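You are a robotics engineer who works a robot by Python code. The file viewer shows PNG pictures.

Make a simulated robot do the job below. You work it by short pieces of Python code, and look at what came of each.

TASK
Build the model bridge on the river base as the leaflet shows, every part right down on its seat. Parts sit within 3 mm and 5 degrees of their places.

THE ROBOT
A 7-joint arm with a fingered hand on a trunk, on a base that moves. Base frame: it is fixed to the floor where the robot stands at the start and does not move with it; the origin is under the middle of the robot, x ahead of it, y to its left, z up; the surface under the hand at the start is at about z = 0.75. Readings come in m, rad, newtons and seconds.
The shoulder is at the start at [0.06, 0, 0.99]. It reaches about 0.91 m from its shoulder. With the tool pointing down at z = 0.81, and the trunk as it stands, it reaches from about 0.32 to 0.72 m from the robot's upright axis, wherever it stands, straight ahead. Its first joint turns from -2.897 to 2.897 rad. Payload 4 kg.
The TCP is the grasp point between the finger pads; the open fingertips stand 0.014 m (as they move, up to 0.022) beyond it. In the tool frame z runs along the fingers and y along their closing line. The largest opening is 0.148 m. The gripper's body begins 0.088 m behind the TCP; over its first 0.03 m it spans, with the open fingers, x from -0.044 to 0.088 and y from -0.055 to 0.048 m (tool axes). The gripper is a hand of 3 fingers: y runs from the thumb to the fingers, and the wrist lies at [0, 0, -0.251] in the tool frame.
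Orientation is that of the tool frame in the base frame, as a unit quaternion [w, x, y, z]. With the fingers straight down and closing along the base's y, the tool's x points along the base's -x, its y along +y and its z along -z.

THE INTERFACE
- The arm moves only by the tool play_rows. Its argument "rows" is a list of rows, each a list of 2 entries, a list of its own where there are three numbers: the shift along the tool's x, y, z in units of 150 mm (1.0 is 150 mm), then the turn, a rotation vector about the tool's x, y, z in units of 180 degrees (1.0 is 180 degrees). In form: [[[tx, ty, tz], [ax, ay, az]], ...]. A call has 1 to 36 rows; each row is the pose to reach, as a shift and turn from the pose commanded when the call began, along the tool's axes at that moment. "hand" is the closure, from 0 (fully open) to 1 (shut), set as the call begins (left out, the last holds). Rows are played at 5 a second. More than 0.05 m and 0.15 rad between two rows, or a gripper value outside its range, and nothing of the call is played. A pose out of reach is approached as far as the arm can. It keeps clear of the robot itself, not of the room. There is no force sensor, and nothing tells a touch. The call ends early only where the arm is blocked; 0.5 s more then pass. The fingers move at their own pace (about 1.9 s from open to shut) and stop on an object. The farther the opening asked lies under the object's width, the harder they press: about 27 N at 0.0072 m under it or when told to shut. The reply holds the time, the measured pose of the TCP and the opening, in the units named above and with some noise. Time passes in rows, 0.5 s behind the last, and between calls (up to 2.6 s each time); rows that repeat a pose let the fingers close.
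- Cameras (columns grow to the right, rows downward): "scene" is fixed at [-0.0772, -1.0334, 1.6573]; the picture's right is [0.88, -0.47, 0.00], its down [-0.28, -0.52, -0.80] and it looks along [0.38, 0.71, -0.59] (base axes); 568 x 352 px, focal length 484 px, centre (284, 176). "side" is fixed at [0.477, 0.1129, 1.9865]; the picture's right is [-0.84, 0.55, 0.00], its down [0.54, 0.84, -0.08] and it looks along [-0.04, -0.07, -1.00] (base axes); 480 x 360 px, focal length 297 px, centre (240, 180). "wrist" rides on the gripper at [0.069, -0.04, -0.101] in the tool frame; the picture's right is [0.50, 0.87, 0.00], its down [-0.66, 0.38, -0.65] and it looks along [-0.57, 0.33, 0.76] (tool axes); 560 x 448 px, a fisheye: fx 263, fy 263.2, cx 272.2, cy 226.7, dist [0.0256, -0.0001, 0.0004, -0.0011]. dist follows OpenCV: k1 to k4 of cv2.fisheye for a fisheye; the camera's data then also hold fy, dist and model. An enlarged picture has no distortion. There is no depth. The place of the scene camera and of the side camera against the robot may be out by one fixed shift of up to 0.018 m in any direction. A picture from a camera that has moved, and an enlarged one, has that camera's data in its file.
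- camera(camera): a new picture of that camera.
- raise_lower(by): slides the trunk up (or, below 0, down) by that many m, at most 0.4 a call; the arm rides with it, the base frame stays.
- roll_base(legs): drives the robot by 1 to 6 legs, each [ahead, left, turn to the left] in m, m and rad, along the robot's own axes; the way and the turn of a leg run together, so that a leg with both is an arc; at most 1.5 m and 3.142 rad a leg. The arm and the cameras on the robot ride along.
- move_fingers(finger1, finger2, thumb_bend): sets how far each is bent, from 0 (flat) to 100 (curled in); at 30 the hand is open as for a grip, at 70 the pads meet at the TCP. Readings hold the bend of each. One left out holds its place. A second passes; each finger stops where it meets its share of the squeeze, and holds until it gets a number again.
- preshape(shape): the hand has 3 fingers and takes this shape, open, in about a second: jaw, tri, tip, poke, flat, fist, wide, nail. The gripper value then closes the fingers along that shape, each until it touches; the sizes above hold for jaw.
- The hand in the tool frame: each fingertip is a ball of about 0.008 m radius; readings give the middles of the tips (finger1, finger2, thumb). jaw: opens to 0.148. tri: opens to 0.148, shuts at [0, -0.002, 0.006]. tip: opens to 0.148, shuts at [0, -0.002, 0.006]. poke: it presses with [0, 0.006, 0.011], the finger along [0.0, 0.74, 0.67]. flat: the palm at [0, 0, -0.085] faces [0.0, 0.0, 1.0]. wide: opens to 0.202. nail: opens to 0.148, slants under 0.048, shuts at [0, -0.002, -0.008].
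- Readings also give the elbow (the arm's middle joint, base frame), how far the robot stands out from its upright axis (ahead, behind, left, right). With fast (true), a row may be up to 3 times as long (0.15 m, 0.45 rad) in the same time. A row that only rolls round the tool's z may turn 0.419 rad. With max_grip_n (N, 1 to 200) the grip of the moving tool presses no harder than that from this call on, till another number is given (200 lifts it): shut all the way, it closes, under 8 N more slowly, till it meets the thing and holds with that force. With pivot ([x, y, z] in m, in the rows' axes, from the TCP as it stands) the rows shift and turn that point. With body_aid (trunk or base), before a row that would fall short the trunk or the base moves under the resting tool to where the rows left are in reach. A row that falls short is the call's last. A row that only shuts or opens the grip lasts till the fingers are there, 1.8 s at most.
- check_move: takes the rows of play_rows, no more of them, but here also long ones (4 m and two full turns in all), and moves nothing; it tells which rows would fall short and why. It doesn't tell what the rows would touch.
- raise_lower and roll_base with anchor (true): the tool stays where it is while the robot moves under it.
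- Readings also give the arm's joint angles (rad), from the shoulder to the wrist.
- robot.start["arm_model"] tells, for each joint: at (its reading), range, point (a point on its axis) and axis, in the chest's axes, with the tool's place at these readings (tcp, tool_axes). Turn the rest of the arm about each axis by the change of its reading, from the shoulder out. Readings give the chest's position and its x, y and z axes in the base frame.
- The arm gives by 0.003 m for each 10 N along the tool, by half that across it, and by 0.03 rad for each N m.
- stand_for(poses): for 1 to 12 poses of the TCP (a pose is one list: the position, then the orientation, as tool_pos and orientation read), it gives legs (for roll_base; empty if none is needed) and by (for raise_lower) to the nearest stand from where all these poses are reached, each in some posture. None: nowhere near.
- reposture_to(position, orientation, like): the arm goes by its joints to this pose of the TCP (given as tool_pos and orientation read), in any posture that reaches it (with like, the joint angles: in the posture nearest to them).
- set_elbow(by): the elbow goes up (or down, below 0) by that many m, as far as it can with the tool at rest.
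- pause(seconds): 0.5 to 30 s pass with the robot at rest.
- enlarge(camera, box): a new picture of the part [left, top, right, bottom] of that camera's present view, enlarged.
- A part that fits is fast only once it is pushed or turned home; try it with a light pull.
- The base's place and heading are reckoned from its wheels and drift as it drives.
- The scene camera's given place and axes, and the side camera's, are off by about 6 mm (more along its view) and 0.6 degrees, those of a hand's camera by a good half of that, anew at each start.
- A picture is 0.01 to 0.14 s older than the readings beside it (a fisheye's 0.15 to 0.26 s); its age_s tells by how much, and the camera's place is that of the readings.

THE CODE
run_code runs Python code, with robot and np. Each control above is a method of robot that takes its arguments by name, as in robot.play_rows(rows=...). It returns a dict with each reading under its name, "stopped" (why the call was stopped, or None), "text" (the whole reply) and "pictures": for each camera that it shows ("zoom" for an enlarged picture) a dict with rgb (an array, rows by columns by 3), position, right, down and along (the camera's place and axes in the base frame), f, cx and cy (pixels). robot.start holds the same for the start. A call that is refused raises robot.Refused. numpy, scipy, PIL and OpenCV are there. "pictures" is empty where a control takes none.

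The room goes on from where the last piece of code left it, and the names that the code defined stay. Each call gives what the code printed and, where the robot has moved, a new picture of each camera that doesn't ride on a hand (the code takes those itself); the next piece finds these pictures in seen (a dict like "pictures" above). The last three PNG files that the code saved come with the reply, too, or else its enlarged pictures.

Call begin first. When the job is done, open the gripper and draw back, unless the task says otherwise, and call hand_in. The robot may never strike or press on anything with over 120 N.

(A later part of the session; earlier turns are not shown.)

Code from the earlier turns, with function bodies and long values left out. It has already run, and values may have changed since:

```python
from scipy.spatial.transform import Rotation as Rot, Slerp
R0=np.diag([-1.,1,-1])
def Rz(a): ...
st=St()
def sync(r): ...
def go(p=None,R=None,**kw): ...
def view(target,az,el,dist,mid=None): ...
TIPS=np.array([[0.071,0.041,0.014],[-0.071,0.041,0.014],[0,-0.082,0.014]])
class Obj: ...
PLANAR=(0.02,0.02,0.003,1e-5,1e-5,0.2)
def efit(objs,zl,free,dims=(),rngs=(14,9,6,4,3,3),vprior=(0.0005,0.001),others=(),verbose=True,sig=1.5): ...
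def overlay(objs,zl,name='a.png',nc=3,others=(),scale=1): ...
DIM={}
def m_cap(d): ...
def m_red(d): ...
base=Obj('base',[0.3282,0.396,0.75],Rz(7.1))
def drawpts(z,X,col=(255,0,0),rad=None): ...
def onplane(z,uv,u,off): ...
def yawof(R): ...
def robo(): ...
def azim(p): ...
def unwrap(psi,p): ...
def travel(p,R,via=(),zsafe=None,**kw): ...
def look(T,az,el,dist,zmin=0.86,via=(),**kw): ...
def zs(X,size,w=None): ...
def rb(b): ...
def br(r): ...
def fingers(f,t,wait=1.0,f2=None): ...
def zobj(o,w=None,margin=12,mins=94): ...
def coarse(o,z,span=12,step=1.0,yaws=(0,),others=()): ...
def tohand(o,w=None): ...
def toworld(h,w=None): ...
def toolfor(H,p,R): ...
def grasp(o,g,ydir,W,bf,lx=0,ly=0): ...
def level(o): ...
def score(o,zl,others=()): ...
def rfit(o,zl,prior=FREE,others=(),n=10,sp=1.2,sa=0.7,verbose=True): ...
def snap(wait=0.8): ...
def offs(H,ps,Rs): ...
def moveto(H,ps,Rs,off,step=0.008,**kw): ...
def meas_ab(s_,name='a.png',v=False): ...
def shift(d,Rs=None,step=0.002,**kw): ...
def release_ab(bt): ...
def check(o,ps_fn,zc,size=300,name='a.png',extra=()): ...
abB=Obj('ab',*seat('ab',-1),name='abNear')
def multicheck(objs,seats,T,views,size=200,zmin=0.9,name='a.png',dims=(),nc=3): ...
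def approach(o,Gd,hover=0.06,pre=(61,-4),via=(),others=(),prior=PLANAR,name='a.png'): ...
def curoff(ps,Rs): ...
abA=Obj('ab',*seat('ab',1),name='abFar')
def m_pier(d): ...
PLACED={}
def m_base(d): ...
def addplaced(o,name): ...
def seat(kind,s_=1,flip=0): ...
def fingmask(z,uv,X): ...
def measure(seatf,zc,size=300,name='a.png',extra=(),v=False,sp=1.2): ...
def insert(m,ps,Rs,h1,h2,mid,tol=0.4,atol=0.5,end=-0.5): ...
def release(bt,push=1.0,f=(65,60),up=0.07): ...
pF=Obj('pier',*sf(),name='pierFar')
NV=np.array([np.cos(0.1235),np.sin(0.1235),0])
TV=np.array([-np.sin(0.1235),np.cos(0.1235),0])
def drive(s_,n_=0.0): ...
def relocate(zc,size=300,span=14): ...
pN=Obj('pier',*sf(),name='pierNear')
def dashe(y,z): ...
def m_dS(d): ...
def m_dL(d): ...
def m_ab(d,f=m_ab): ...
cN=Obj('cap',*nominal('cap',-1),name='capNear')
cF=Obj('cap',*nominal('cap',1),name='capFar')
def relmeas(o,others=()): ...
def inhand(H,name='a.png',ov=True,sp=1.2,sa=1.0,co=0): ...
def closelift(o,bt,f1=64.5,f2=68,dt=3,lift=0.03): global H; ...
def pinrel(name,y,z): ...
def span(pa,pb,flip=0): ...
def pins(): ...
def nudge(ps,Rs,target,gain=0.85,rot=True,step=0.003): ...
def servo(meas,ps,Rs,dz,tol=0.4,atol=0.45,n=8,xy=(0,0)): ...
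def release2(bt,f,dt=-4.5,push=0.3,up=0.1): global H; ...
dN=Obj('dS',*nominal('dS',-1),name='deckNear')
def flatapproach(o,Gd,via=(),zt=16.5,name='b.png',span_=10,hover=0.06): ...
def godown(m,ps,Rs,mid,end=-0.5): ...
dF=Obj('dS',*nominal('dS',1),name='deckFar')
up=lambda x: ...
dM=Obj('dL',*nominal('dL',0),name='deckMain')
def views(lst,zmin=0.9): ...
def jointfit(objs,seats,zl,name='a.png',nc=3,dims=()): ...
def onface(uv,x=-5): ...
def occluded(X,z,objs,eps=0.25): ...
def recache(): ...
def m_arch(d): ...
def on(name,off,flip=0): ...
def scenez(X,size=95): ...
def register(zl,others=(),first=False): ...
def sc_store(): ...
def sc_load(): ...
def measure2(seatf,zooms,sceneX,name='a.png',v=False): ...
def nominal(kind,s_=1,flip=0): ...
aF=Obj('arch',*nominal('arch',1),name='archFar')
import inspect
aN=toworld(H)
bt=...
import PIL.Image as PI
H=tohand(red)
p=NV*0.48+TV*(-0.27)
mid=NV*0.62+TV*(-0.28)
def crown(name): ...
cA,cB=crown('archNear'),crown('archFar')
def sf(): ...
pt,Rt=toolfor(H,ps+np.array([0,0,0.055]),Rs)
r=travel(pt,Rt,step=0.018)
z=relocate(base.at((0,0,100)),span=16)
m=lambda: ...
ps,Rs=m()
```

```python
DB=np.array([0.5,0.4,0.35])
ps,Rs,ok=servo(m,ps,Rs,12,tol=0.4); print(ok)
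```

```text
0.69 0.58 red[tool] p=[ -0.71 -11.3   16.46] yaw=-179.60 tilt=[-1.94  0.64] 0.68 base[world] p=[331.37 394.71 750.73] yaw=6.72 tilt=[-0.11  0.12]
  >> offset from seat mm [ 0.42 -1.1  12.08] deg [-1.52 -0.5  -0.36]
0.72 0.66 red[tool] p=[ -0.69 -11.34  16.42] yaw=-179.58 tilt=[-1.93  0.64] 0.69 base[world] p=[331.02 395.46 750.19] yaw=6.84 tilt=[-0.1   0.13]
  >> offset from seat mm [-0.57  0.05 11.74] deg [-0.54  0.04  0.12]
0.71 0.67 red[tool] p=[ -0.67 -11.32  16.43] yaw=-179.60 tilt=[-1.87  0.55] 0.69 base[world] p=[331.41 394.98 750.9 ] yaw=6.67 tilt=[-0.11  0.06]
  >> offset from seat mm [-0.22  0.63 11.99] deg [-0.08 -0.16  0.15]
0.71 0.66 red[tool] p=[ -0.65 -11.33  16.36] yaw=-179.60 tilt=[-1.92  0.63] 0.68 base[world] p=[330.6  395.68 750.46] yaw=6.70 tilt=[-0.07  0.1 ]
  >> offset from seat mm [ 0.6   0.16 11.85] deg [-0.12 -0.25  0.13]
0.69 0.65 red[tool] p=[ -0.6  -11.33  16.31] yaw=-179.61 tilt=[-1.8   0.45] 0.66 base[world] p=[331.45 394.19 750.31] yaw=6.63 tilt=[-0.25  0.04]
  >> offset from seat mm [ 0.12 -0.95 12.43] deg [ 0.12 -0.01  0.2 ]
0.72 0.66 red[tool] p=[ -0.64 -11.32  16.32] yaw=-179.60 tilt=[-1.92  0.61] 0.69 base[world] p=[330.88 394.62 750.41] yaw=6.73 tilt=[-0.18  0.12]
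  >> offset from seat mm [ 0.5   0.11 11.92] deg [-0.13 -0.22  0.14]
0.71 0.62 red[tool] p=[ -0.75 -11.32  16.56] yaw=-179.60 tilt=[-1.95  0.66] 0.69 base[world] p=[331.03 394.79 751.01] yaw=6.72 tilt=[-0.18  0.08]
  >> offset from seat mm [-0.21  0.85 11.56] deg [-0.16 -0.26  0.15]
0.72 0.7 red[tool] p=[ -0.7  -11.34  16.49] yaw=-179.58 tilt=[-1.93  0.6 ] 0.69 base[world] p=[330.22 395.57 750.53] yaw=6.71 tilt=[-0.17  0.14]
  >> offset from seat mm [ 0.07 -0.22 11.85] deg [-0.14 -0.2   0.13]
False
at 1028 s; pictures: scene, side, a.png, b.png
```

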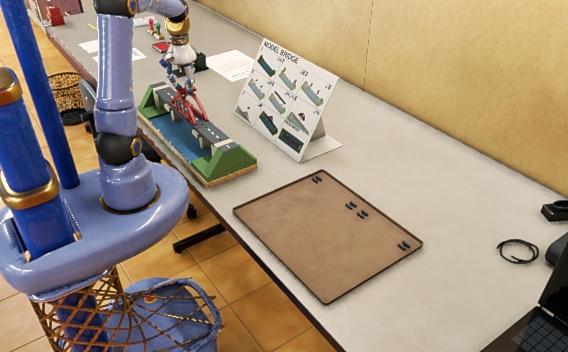

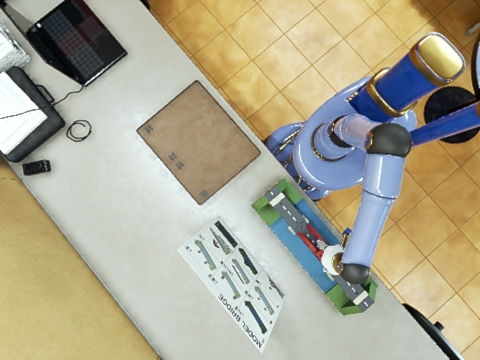

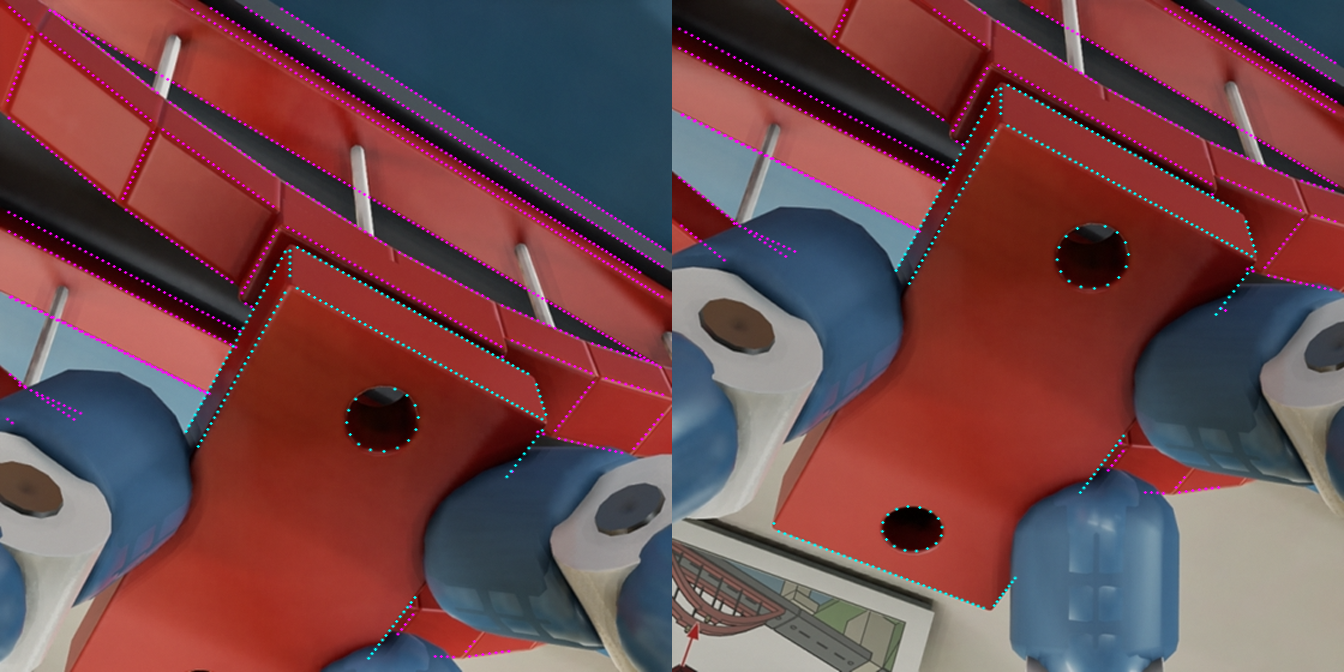

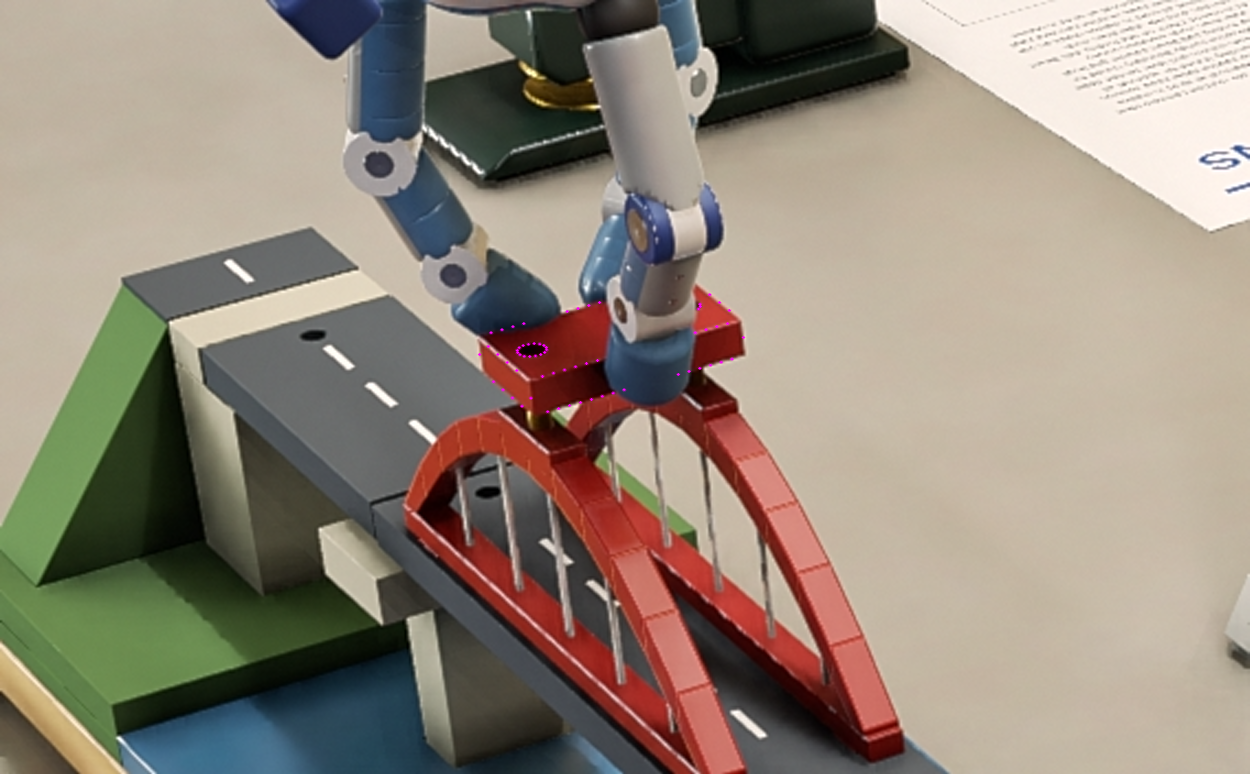

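```python
ps,Rs=godown(m,ps,Rs,4.5,end=-0.1); print(st.last['fingertips'])
```

```text
0.67 0.62 red[tool] p=[ -0.66 -11.32  16.43] yaw=-179.66 tilt=[-1.94  0.57] 0.68 base[world] p=[331.08 395.63 750.36] yaw=6.77 tilt=[0.07 0.07]
  >> offset from seat mm [-0.04  0.22  4.35] deg [-0.4  -0.14  0.16]
0.64 0.66 red[tool] p=[ -0.54 -11.3   15.95] yaw=-179.66 tilt=[-2.11  0.43] 0.68 base[world] p=[330.49 394.78 750.64] yaw=6.68 tilt=[-0.12  0.05]
  >> offset from seat mm [-0.02  0.04  1.11] deg [-0.34  0.    0.21]
[[0.0121, 0.0093, 0.0061], [-0.0122, 0.0079, 0.0063], [-0.0001, -0.0301, 0.0064]]
at 1032 s; pictures: scene, side, a.png, b.png
```

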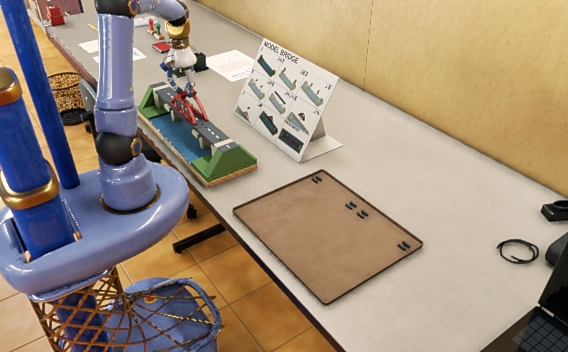

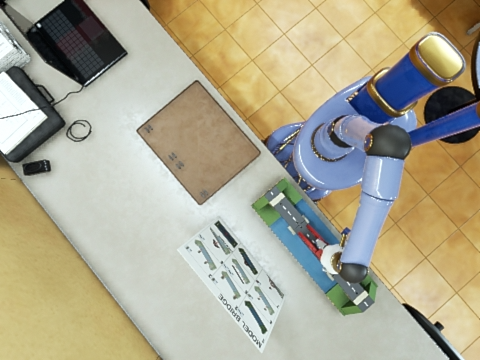

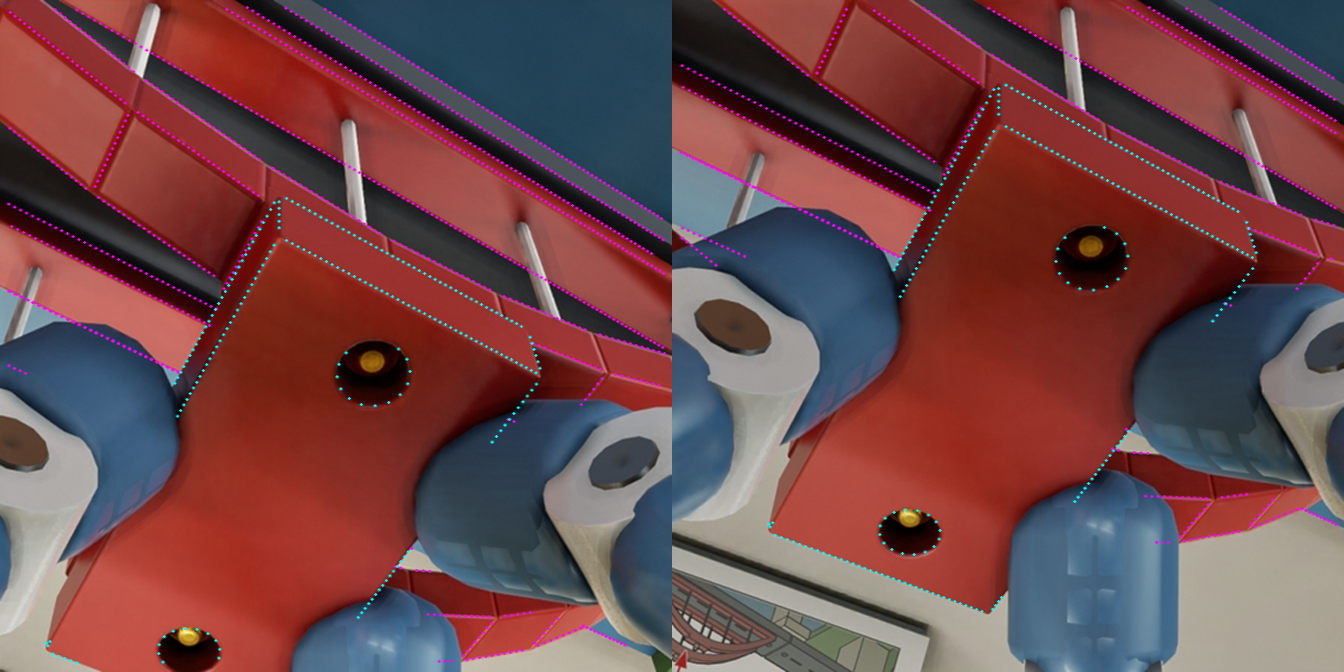

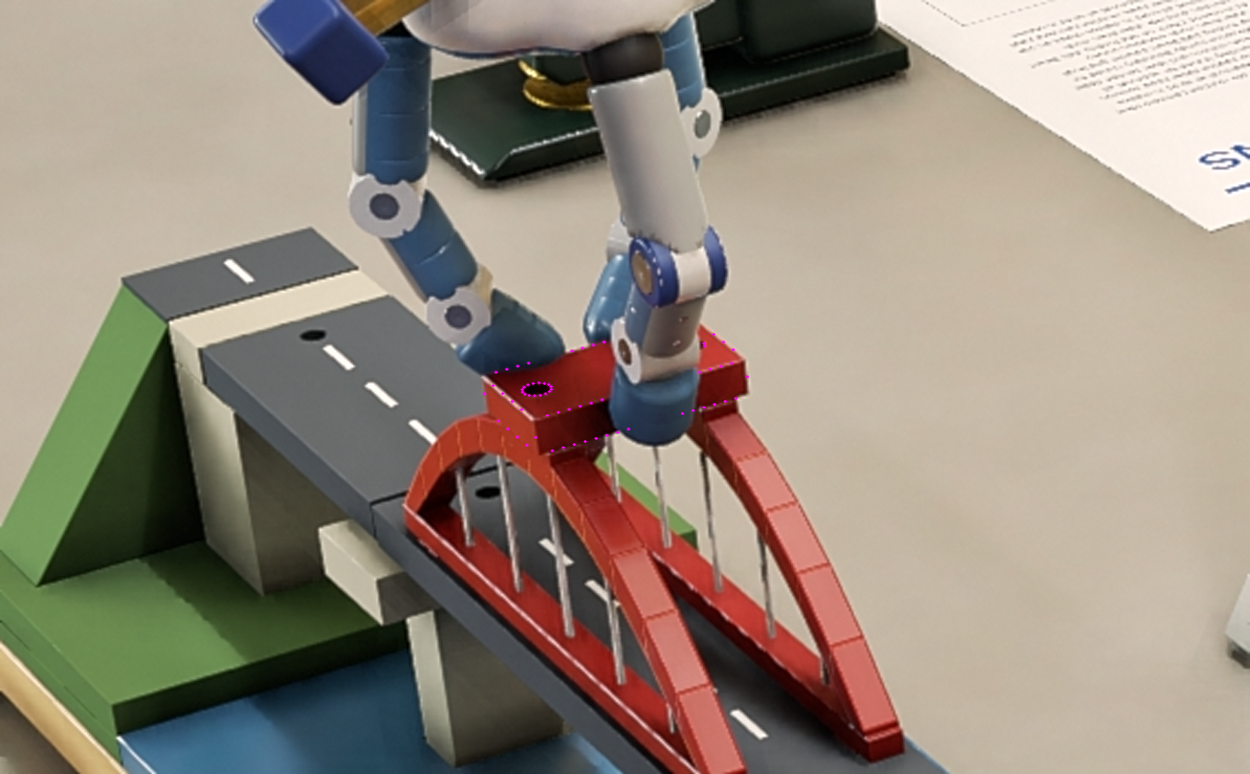

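```python
shift((0,0,-1.2),Rs); ps,Rs=m(); print(st.last['fingertips'])
```

```text
0.65 0.69 red[tool] p=[ -0.52 -11.32  15.92] yaw=-179.65 tilt=[-2.1   0.38] 0.68 base[world] p=[330.45 394.75 750.57] yaw=6.68 tilt=[-0.12  0.06]
  >> offset from seat mm [-0.04  0.05  1.13] deg [-0.33  0.04  0.2 ]
[[0.0121, 0.0093, 0.0061], [-0.0122, 0.0079, 0.0063], [-0.0001, -0.0301, 0.0064]]
at 1033 s; pictures: scene, side, a.png, b.png
```

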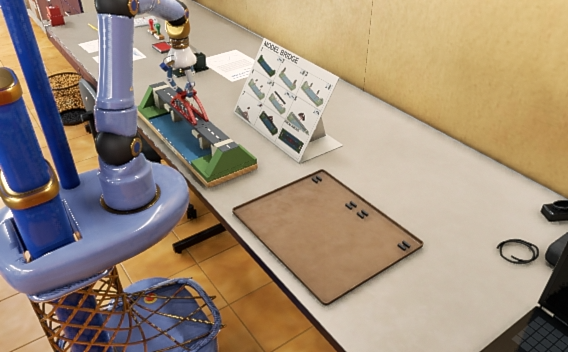

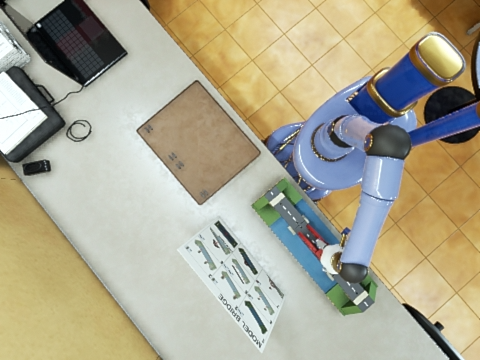

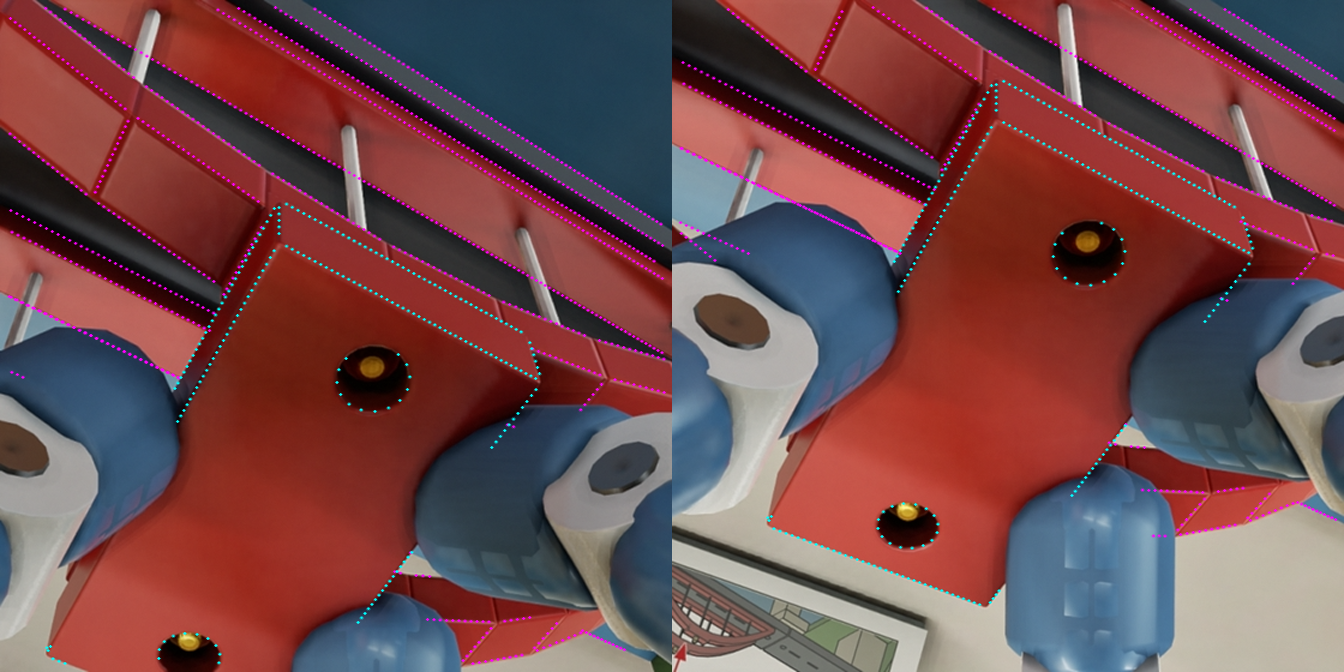

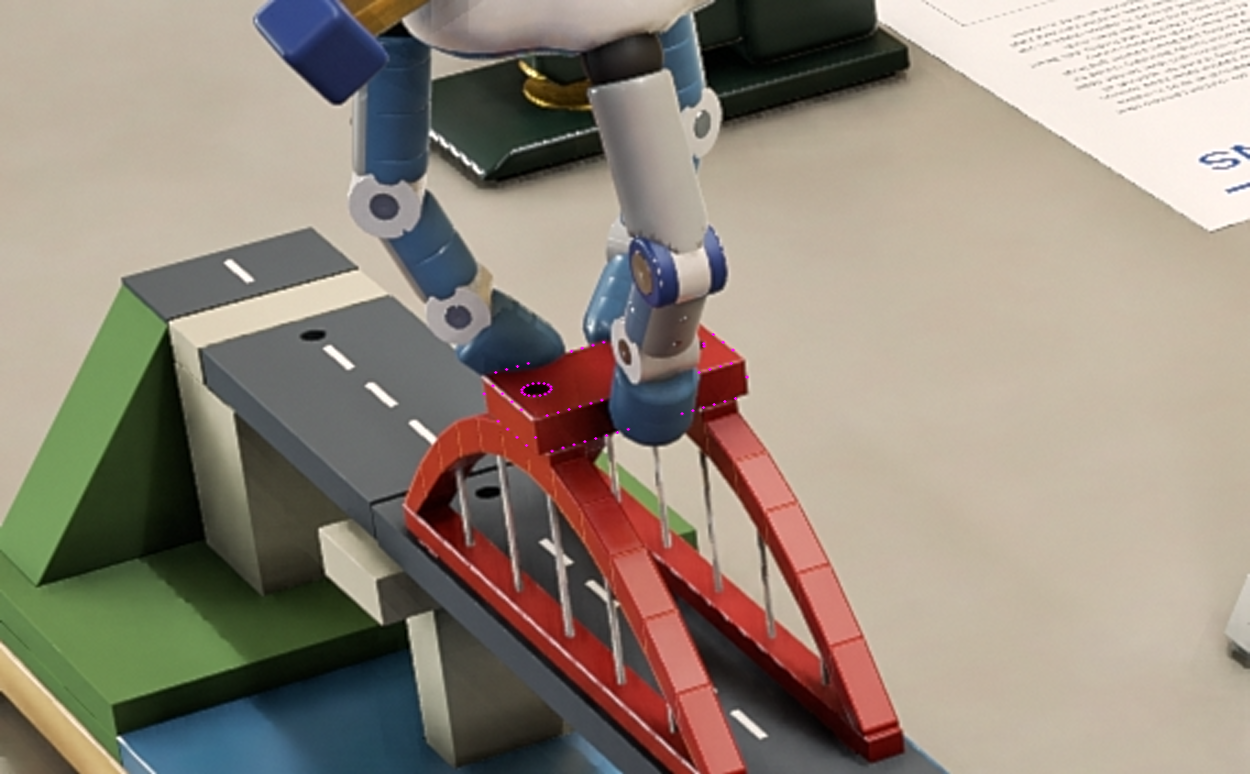

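```python
rD=toworld(H)
shift((0,0,0.8),Rs)
release2(bt,59,dt=-4,push=0,up=0.06)
fingers(35,35,wait=0.5)
zl=views([((0,0,170),-83,45,0.20,130),((0,0,170),-20,40,0.20,130),((0,0,170),-140,42,0.20,130)],zmin=0.955)
for k in ('archFar','archNear'): PLACED.pop(k)
recache()
jointfit([aF,aN,rD],[lambda:nominal('arch',1),lambda:nominal('arch',-1),lambda:nominal('red')],zl)
PI.fromarray(np.hstack([np.array(PI.fromarray(z['rgb']).resize((640,640))) for z in zl])).save('b.png')
```

```text
fingers [59.0, 59.0, 51.0] [[24.0, 14.3, 5.9], [-23.9, 15.2, 5.6], [0.1, -43.3, 6.1]] None
fingers [35.0, 35.0, 35.0] [[63.0, 35.9, 5.7], [-60.8, 36.2, 5.8], [0.0, -73.3, 6.1]] None
look -83 45 0.2 [0.327 0.426 0.996] None [-1.014, 0.443, -0.178, 1.388, -0.159, 1.59, 1.381]
look -20 40 0.2 [0.296 0.408 0.993] None [-1.086, 0.11, -0.007, 1.887, -0.497, 1.178, 0.698]
look -140 42 0.2 [0.357 0.417 0.995] None [-0.867, 0.642, -0.342, 1.112, 0.197, 1.845, 2.077]
base[world] p=[331.29 394.55 751.01] yaw=6.72 tilt=[ 0. -0.]
archFar offset mm [-1.23 -1.42  0.21] deg [-0.    0.16 -0.28] score 0.66
arch2 offset mm [-1.02 -1.45  0.3 ] deg [-0.21 -0.09 -0.49] score 0.61
red offset mm [-0.66 -1.05  0.86] deg [-0.05 -0.17 -0.25] score 0.31
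at 1052 s; pictures: scene, side, a.png, b.png
```

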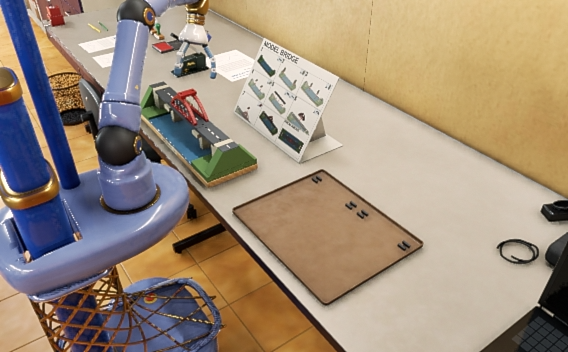

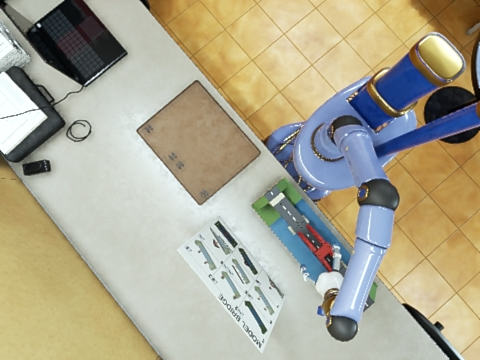

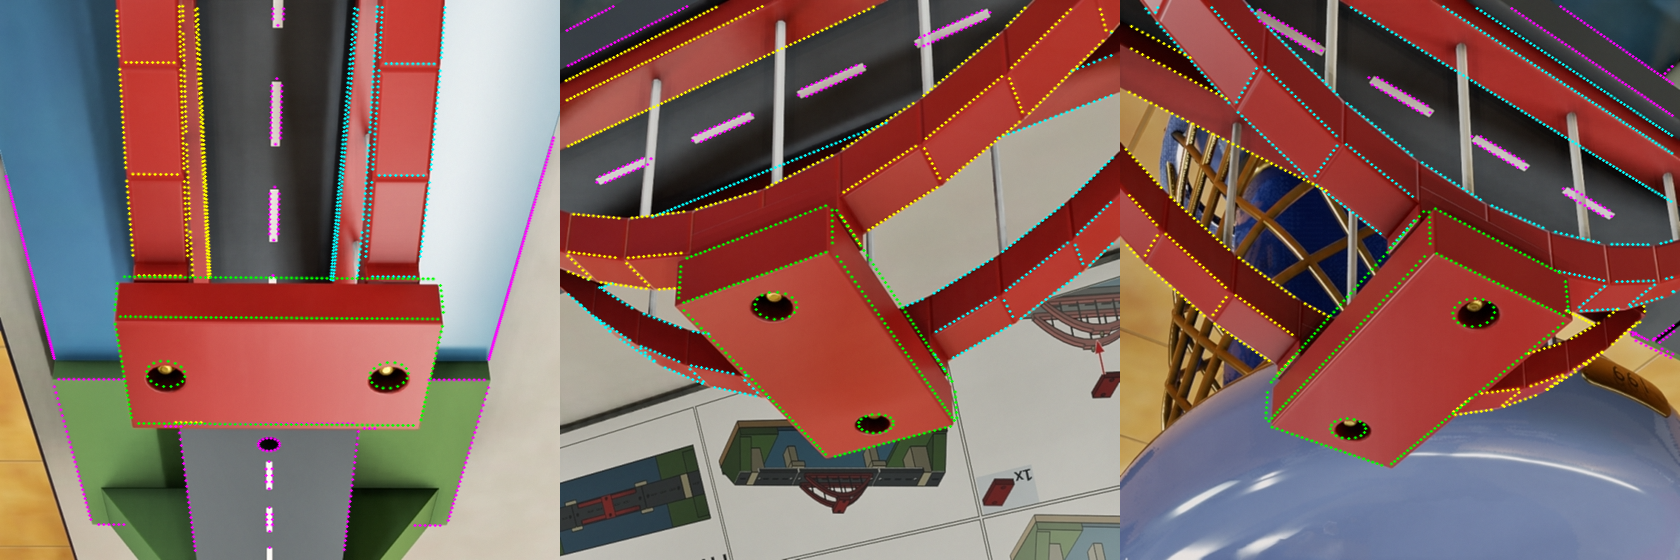

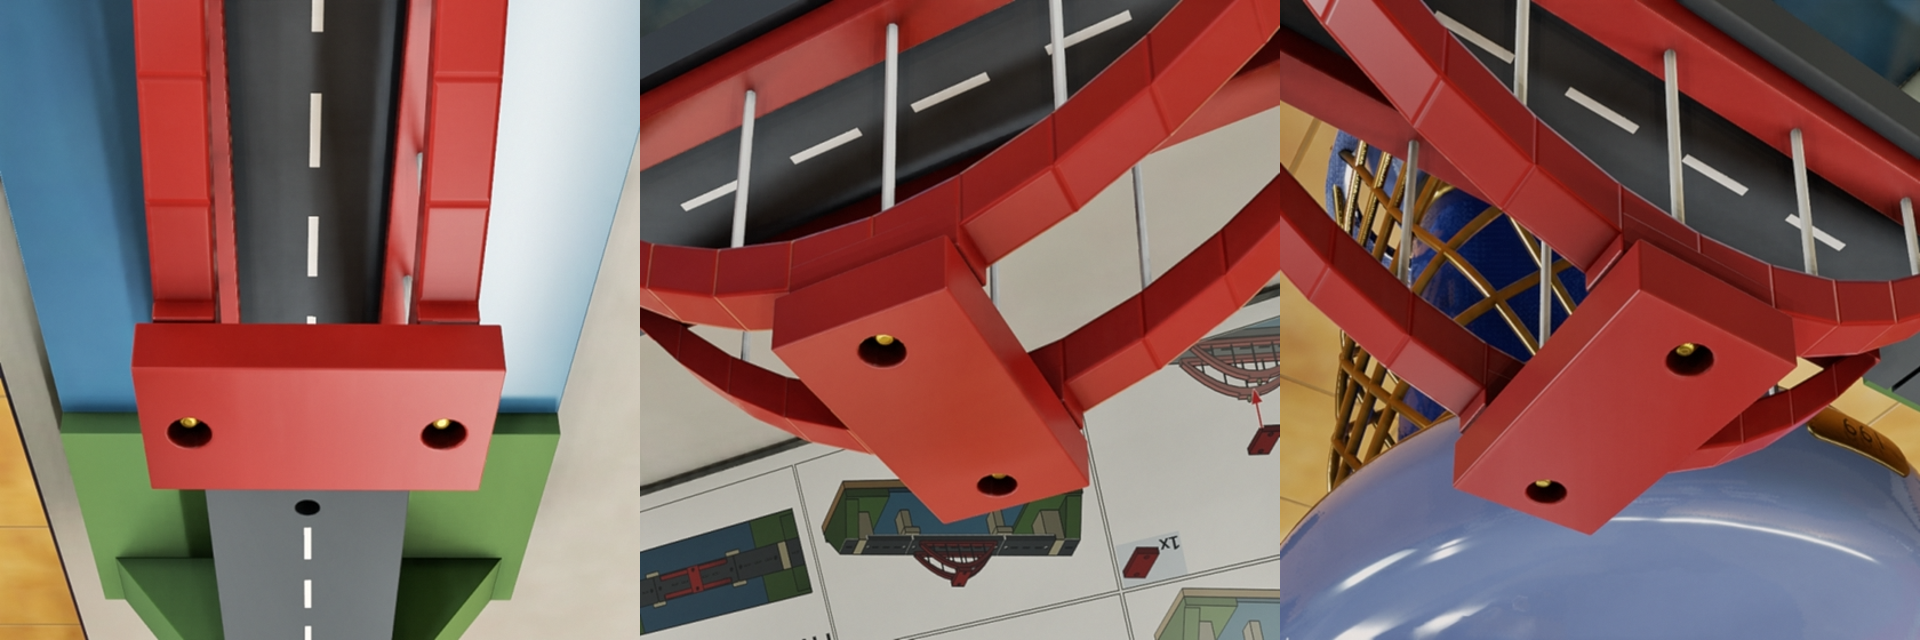

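```python
zc_=[]
for dz in (0,1,2):
    ps,Rs=nominal('red'); rD.p=ps+Rs@np.array([-1.1,-1.0,dz])/1000; rD.R=Rs
    efit([rD],zl,[(0.002,0.002,0.002,0.02,0.02,0.03)],others=[base,aF,aN],rngs=(8,6,4,3,2),verbose=False)
    print(dz,np.round((rD.p-ps)@Rs*1000,2),np.round(np.degrees(Rot.from_matrix(Rs.T@rD.R).as_rotvec()),2),score(rD,zl,[base,aF,aN])[0])
overlay([aF,aN,rD],zl,'a.png',nc=3)
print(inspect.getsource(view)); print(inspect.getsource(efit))
```

```text
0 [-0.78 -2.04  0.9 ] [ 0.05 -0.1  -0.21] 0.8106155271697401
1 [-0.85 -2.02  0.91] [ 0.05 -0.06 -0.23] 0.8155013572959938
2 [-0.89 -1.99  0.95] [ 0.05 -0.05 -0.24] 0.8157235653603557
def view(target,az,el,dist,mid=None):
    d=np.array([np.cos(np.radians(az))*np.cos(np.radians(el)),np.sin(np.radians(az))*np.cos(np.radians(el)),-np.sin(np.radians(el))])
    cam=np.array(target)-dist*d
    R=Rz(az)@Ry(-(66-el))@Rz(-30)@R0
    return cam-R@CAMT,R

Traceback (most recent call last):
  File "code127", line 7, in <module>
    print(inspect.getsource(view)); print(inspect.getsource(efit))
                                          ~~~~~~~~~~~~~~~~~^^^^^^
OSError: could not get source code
at 1052 s; pictures: a.png
```

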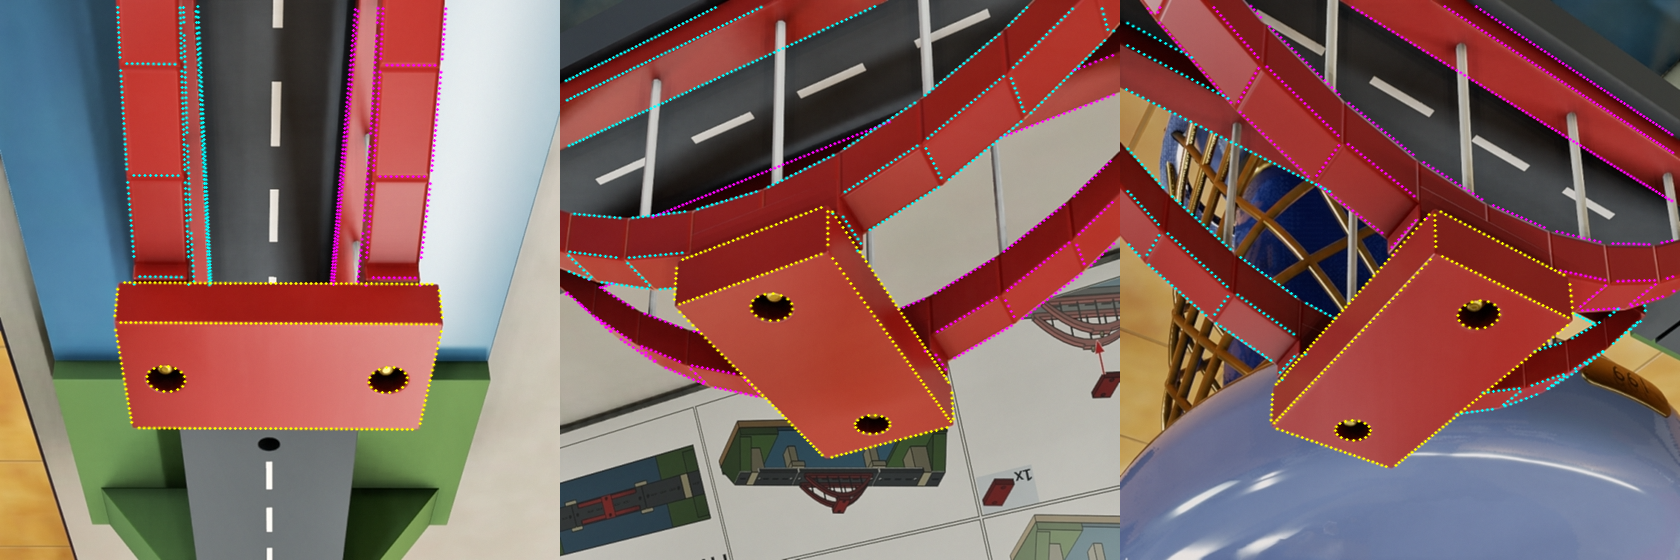

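```python
print(PLACED.keys())
SAVED=dict(PLACED)
allz=[]
go(st.p+[0,0,0.03],quiet=True)
for T,az,el,dd in [((0,0,120),-110,55,0.30),((0,0,120),-83,55,0.30),((0,0,120),-30,50,0.30),((0,0,120),7,45,0.30),((0,0,120),45,50,0.30),((0,0,120),80,55,0.30)]:
    p,R=view(base.at(T),az,el,dd); print(az,np.round(p,3),round(yawof(R)),round(p@NV,3),np.round((p+TIPS@R.T)[:,2].min(),3))
```

```text
dict_keys(['abNear', 'abFar', 'pierNear', 'pierFar', 'capNear', 'capFar', 'deckNear', 'deckFar', 'deckMain'])
-110 [0.357 0.465 1.033] -140 0.411 1.011
-83 [0.322 0.469 1.033] -113 0.378 1.011
-30 [0.255 0.439 1.026] -59 0.307 1.001
7 [0.231 0.382 1.017] -21 0.276 0.99
45 [0.269 0.332 1.026] 16 0.308 1.001
80 [0.318 0.321 1.033] 50 0.355 1.011
at 1053 s; pictures: scene, side
```

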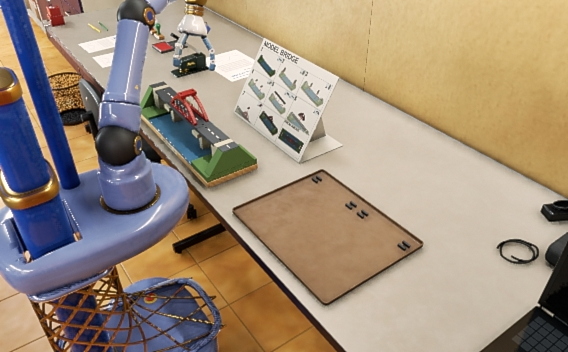

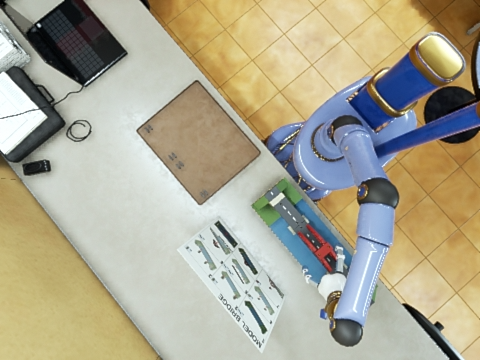

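```python
allz=[]; allz2=[]
for T,az,el,dd in [((0,0,120),-115,55,0.30),((0,0,120),-70,55,0.30),((0,0,120),-25,50,0.30),((0,0,120),7,48,0.30),((0,0,120),45,50,0.30),((0,0,120),85,55,0.30)]:
    w=look(base.at(T),az,el,dd,zmin=0.97); allz.append(zs(base.at((0,0,100)),430)); allz2.append(zs(base.at((0,0,130)),240))
PLACED.clear(); recache()
print([ (o.name,o.kind) if hasattr(o,'kind') else o.name for o in (abB,abA,pN,pF,cN,cF,dN,dF,dM,aF,aN,rD)])
for k,v in SAVED.items(): print(k,v[0],np.round(v[1],2),round(np.degrees(np.arctan2(v[2][1,0],v[2][0,0])),2))
PI.fromarray(np.vstack([np.hstack([np.array(PI.fromarray(z['rgb']).resize((560,560))) for z in allz[i:i+3]]) for i in (0,3)])).save('b.png')
```

```text
look -115 55 0.3 [0.363 0.462 1.033] None [-0.923, 0.562, -0.267, 1.056, 0.079, 1.723, 1.759]
look -70 55 0.3 [0.306 0.465 1.033] None [-1.021, 0.377, -0.119, 1.332, -0.108, 1.555, 1.211]
look -25 50 0.3 [0.251 0.432 1.026] None [-1.08, 0.103, 0.021, 1.73, -0.286, 1.337, 0.675]
look 7 48 0.3 [0.238 0.383 1.023] None [-1.061, -0.148, 0.016, 2.032, -0.298, 1.127, 0.14]
look 45 50 0.3 [0.269 0.332 1.026] None [-1.148, -0.328, -0.321, 2.152, -0.168, 1.025, -0.82]
look 85 55 0.3 [0.325 0.32  1.033] None [-1.253, -0.129, -0.707, 1.927, 0.059, 1.183, -1.885]
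[('abNear', 'ab'), ('abFar', 'ab'), ('pierNear', 'pier'), ('pierFar', 'pier'), ('capNear', 'cap'), ('capFar', 'cap'), ('deckNear', 'dS'), ('deckFar', 'dS'), ('deckMain', 'dL'), ('archFar', 'arch'), ('arch2', 'arch'), ('red', 'red')]
abNear ab [  -0.11 -225.06   31.3 ] 0.05
abFar ab [ -0.29 224.73  31.4 ] -179.72
pierNear pier [  -0.31 -109.78   22.28] -0.11
pierFar pier [  0.15 109.99  22.28] -0.03
capNear cap [  -0.7  -110.11   83.93] -0.43
capFar cap [  0.18 109.44  83.83] 0.66
deckNear dS [  -0.87 -167.43   97.96] 0.65
deckFar dS [  0.36 167.2   97.98] 0.08
deckMain dL [-0.61 -0.62 97.81] -0.26
at 1069 s; pictures: scene, side, b.png
```

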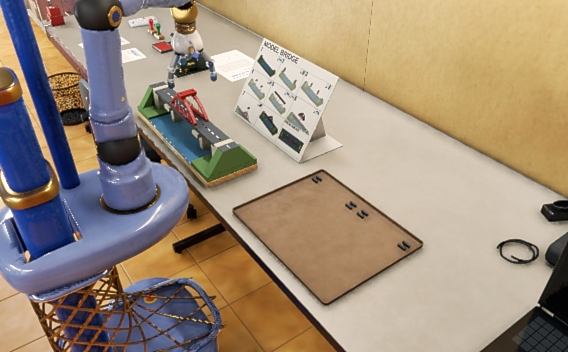

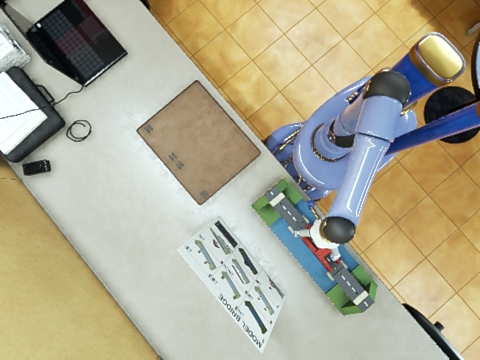

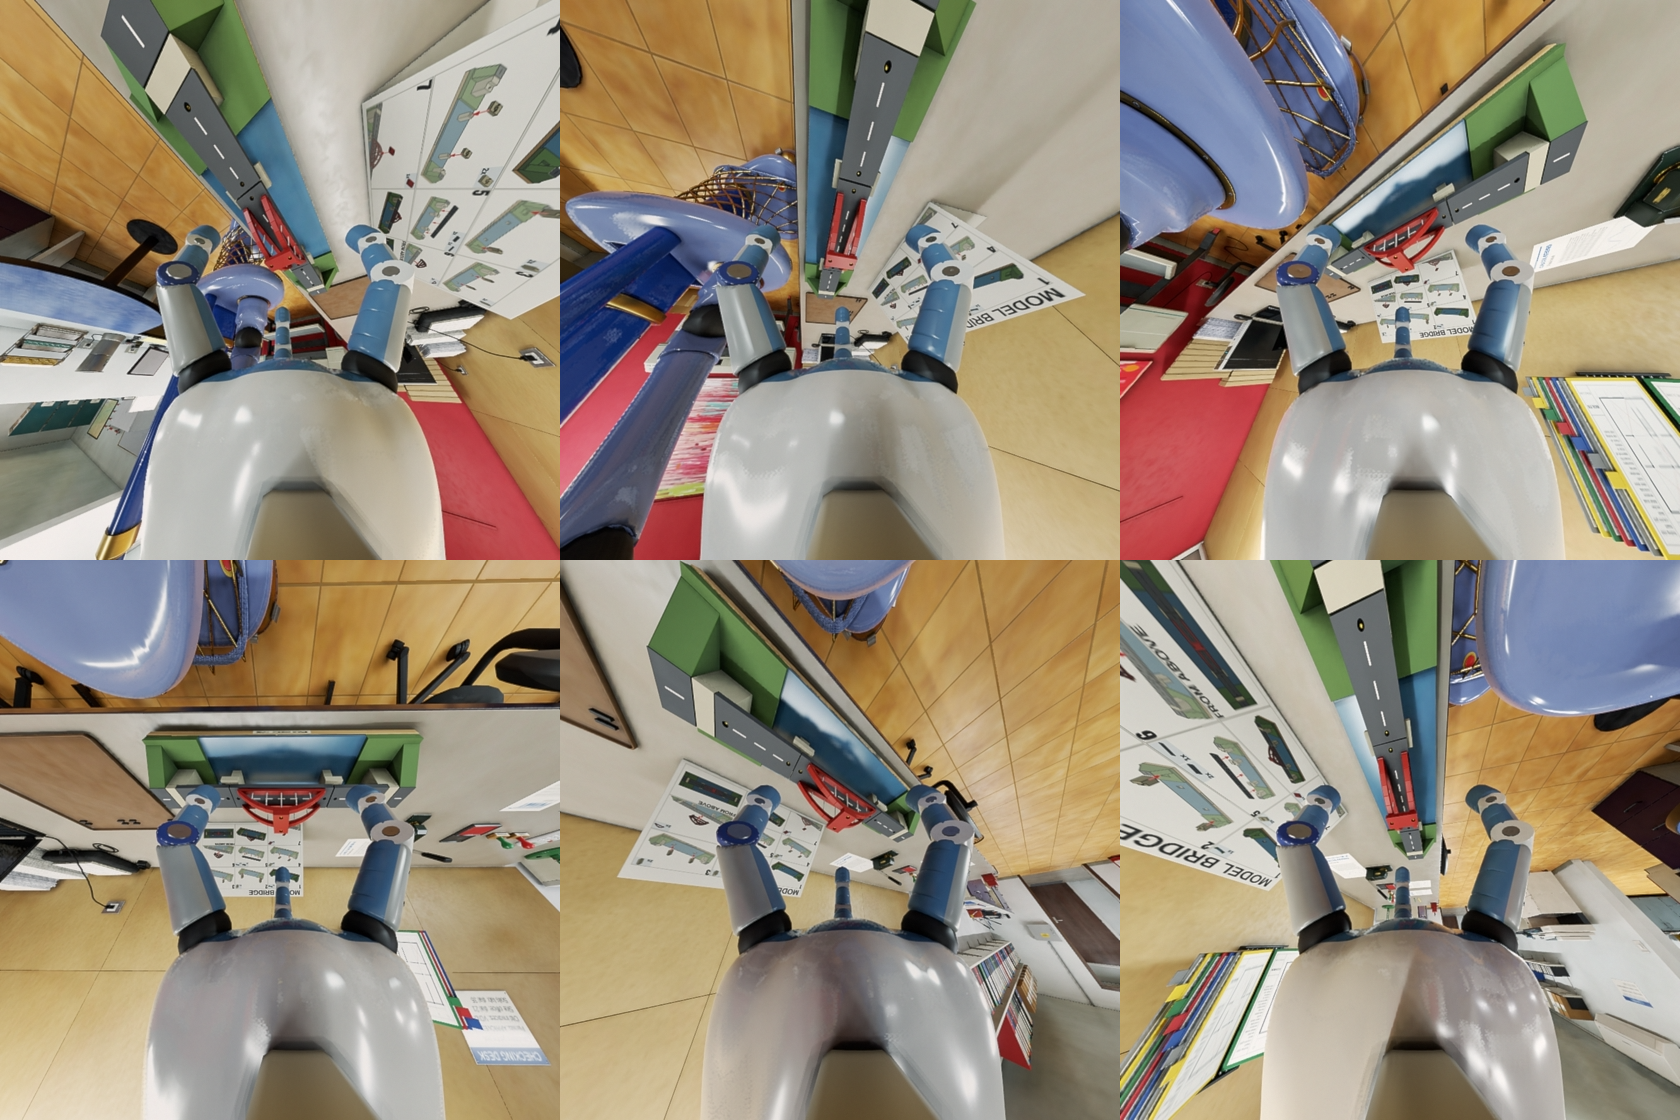

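```python
def nom(name):
    d={'abNear':((0,-225,31.35),0),'abFar':((0,225,31.35),180),'pierNear':((0,-110,22.28),0),'pierFar':((0,110,22.28),0),'capNear':((0,-110,83.8),0),'capFar':((0,110,83.8),0),
       'deckNear':((0,-167.5,97.8),0),'deckFar':((0,167.5,97.8),0),'deckMain':((0,0,97.8),0),'archFar':((21,0,109.7),0),'arch2':((-21,0,109.7),0),'red':((0,0,174.5),0)}[name]
    return base.at(d[0]),base.R@Rz(d[1])
OBJ=[abB,abA,pN,pF,cN,cF,dN,dF,dM,aF,aN,rD]
def fullfit(zl,init=None):
    level(base)
    for o in OBJ:
        o.p,o.R=nom(o.name)
        if init and o.name in init: o.p=o.p+base.R@np.array(init[o.name])/1000
    rel_=[(base.R.T@(o.p-base.p),base.R.T@o.R) for o in OBJ]
    efit([base],zl,[PLANAR],others=OBJ,rngs=(8,5,3),verbose=False)
    for o,(p,R) in zip(OBJ,rel_): o.p=base.p+base.R@p; o.R=base.R@R
    efit([base]+OBJ,zl,[PLANAR]+[(0.002,0.002,0.002,0.02,0.02,0.03)]*len(OBJ),rngs=(6,4,3,3,2,2),vprior=(0.0006,0.0015),verbose=False)
    print(base,round(score(base,zl,OBJ)[0],2))
    for o in OBJ:
        ps,Rs=nom(o.name); d=(o.p-ps)@base.R*1000
        print('%9s'%o.name,np.round(d,2),'|%.1f|'%np.linalg.norm(d),'deg',np.round(np.degrees(Rot.from_matrix(Rs.T@o.R).as_rotvec()),2),'score',round(score(o,zl,[base]+[x for x in OBJ if x is not o])[0],2))
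fullfit(allz2,init={'red':(-0.8,-1.5,0.8),'archFar':(-1,-1,0.4),'arch2':(-1,-1,0.4)})
overlay([base]+OBJ,allz2,'a.png',nc=3)
```

```text
base[world] p=[331.67 394.81 750.06] yaw=6.79 tilt=[-0.  0.] 0.85
   abNear [-0.45  0.06 -0.11] |0.5| deg [ 0.24 -0.06  0.16] score 0.89
    abFar [-0.35 -0.25  0.03] |0.4| deg [-0.05 -0.05  0.33] score 0.92
 pierNear [-0.43  0.42  0.12] |0.6| deg [ 0.09 -0.16  0.32] score 0.72
  pierFar [0.15 0.05 0.12] |0.2| deg [ 0.06  0.06 -0.01] score 0.93
  capNear [-0.86 -0.09  0.1 ] |0.9| deg [ 0.08 -0.38 -0.54] score 0.82
   capFar [ 0.05 -0.43 -0.03] |0.4| deg [ 0.05 -0.09  0.69] score 0.85
 deckNear [-0.99  0.33  0.31] |1.1| deg [-0.1  -0.37  0.55] score 0.81
  deckFar [ 0.28 -0.22  0.23] |0.4| deg [ 0.24 -0.14  0.1 ] score 0.82
 deckMain [-0.82 -0.59 -0.02] |1.0| deg [ 0.09  0.4  -0.24] score 0.81
  archFar [-1.36 -1.3   0.6 ] |2.0| deg [-0.01  0.32 -0.24] score 0.73
    arch2 [-1.32 -1.05  0.7 ] |1.8| deg [-0.23 -0.06 -0.35] score 0.72
      red [-0.93 -1.74  1.23] |2.3| deg [-0.02 -0.03 -0.3 ] score 0.78
at 1069 s; pictures: a.png
```

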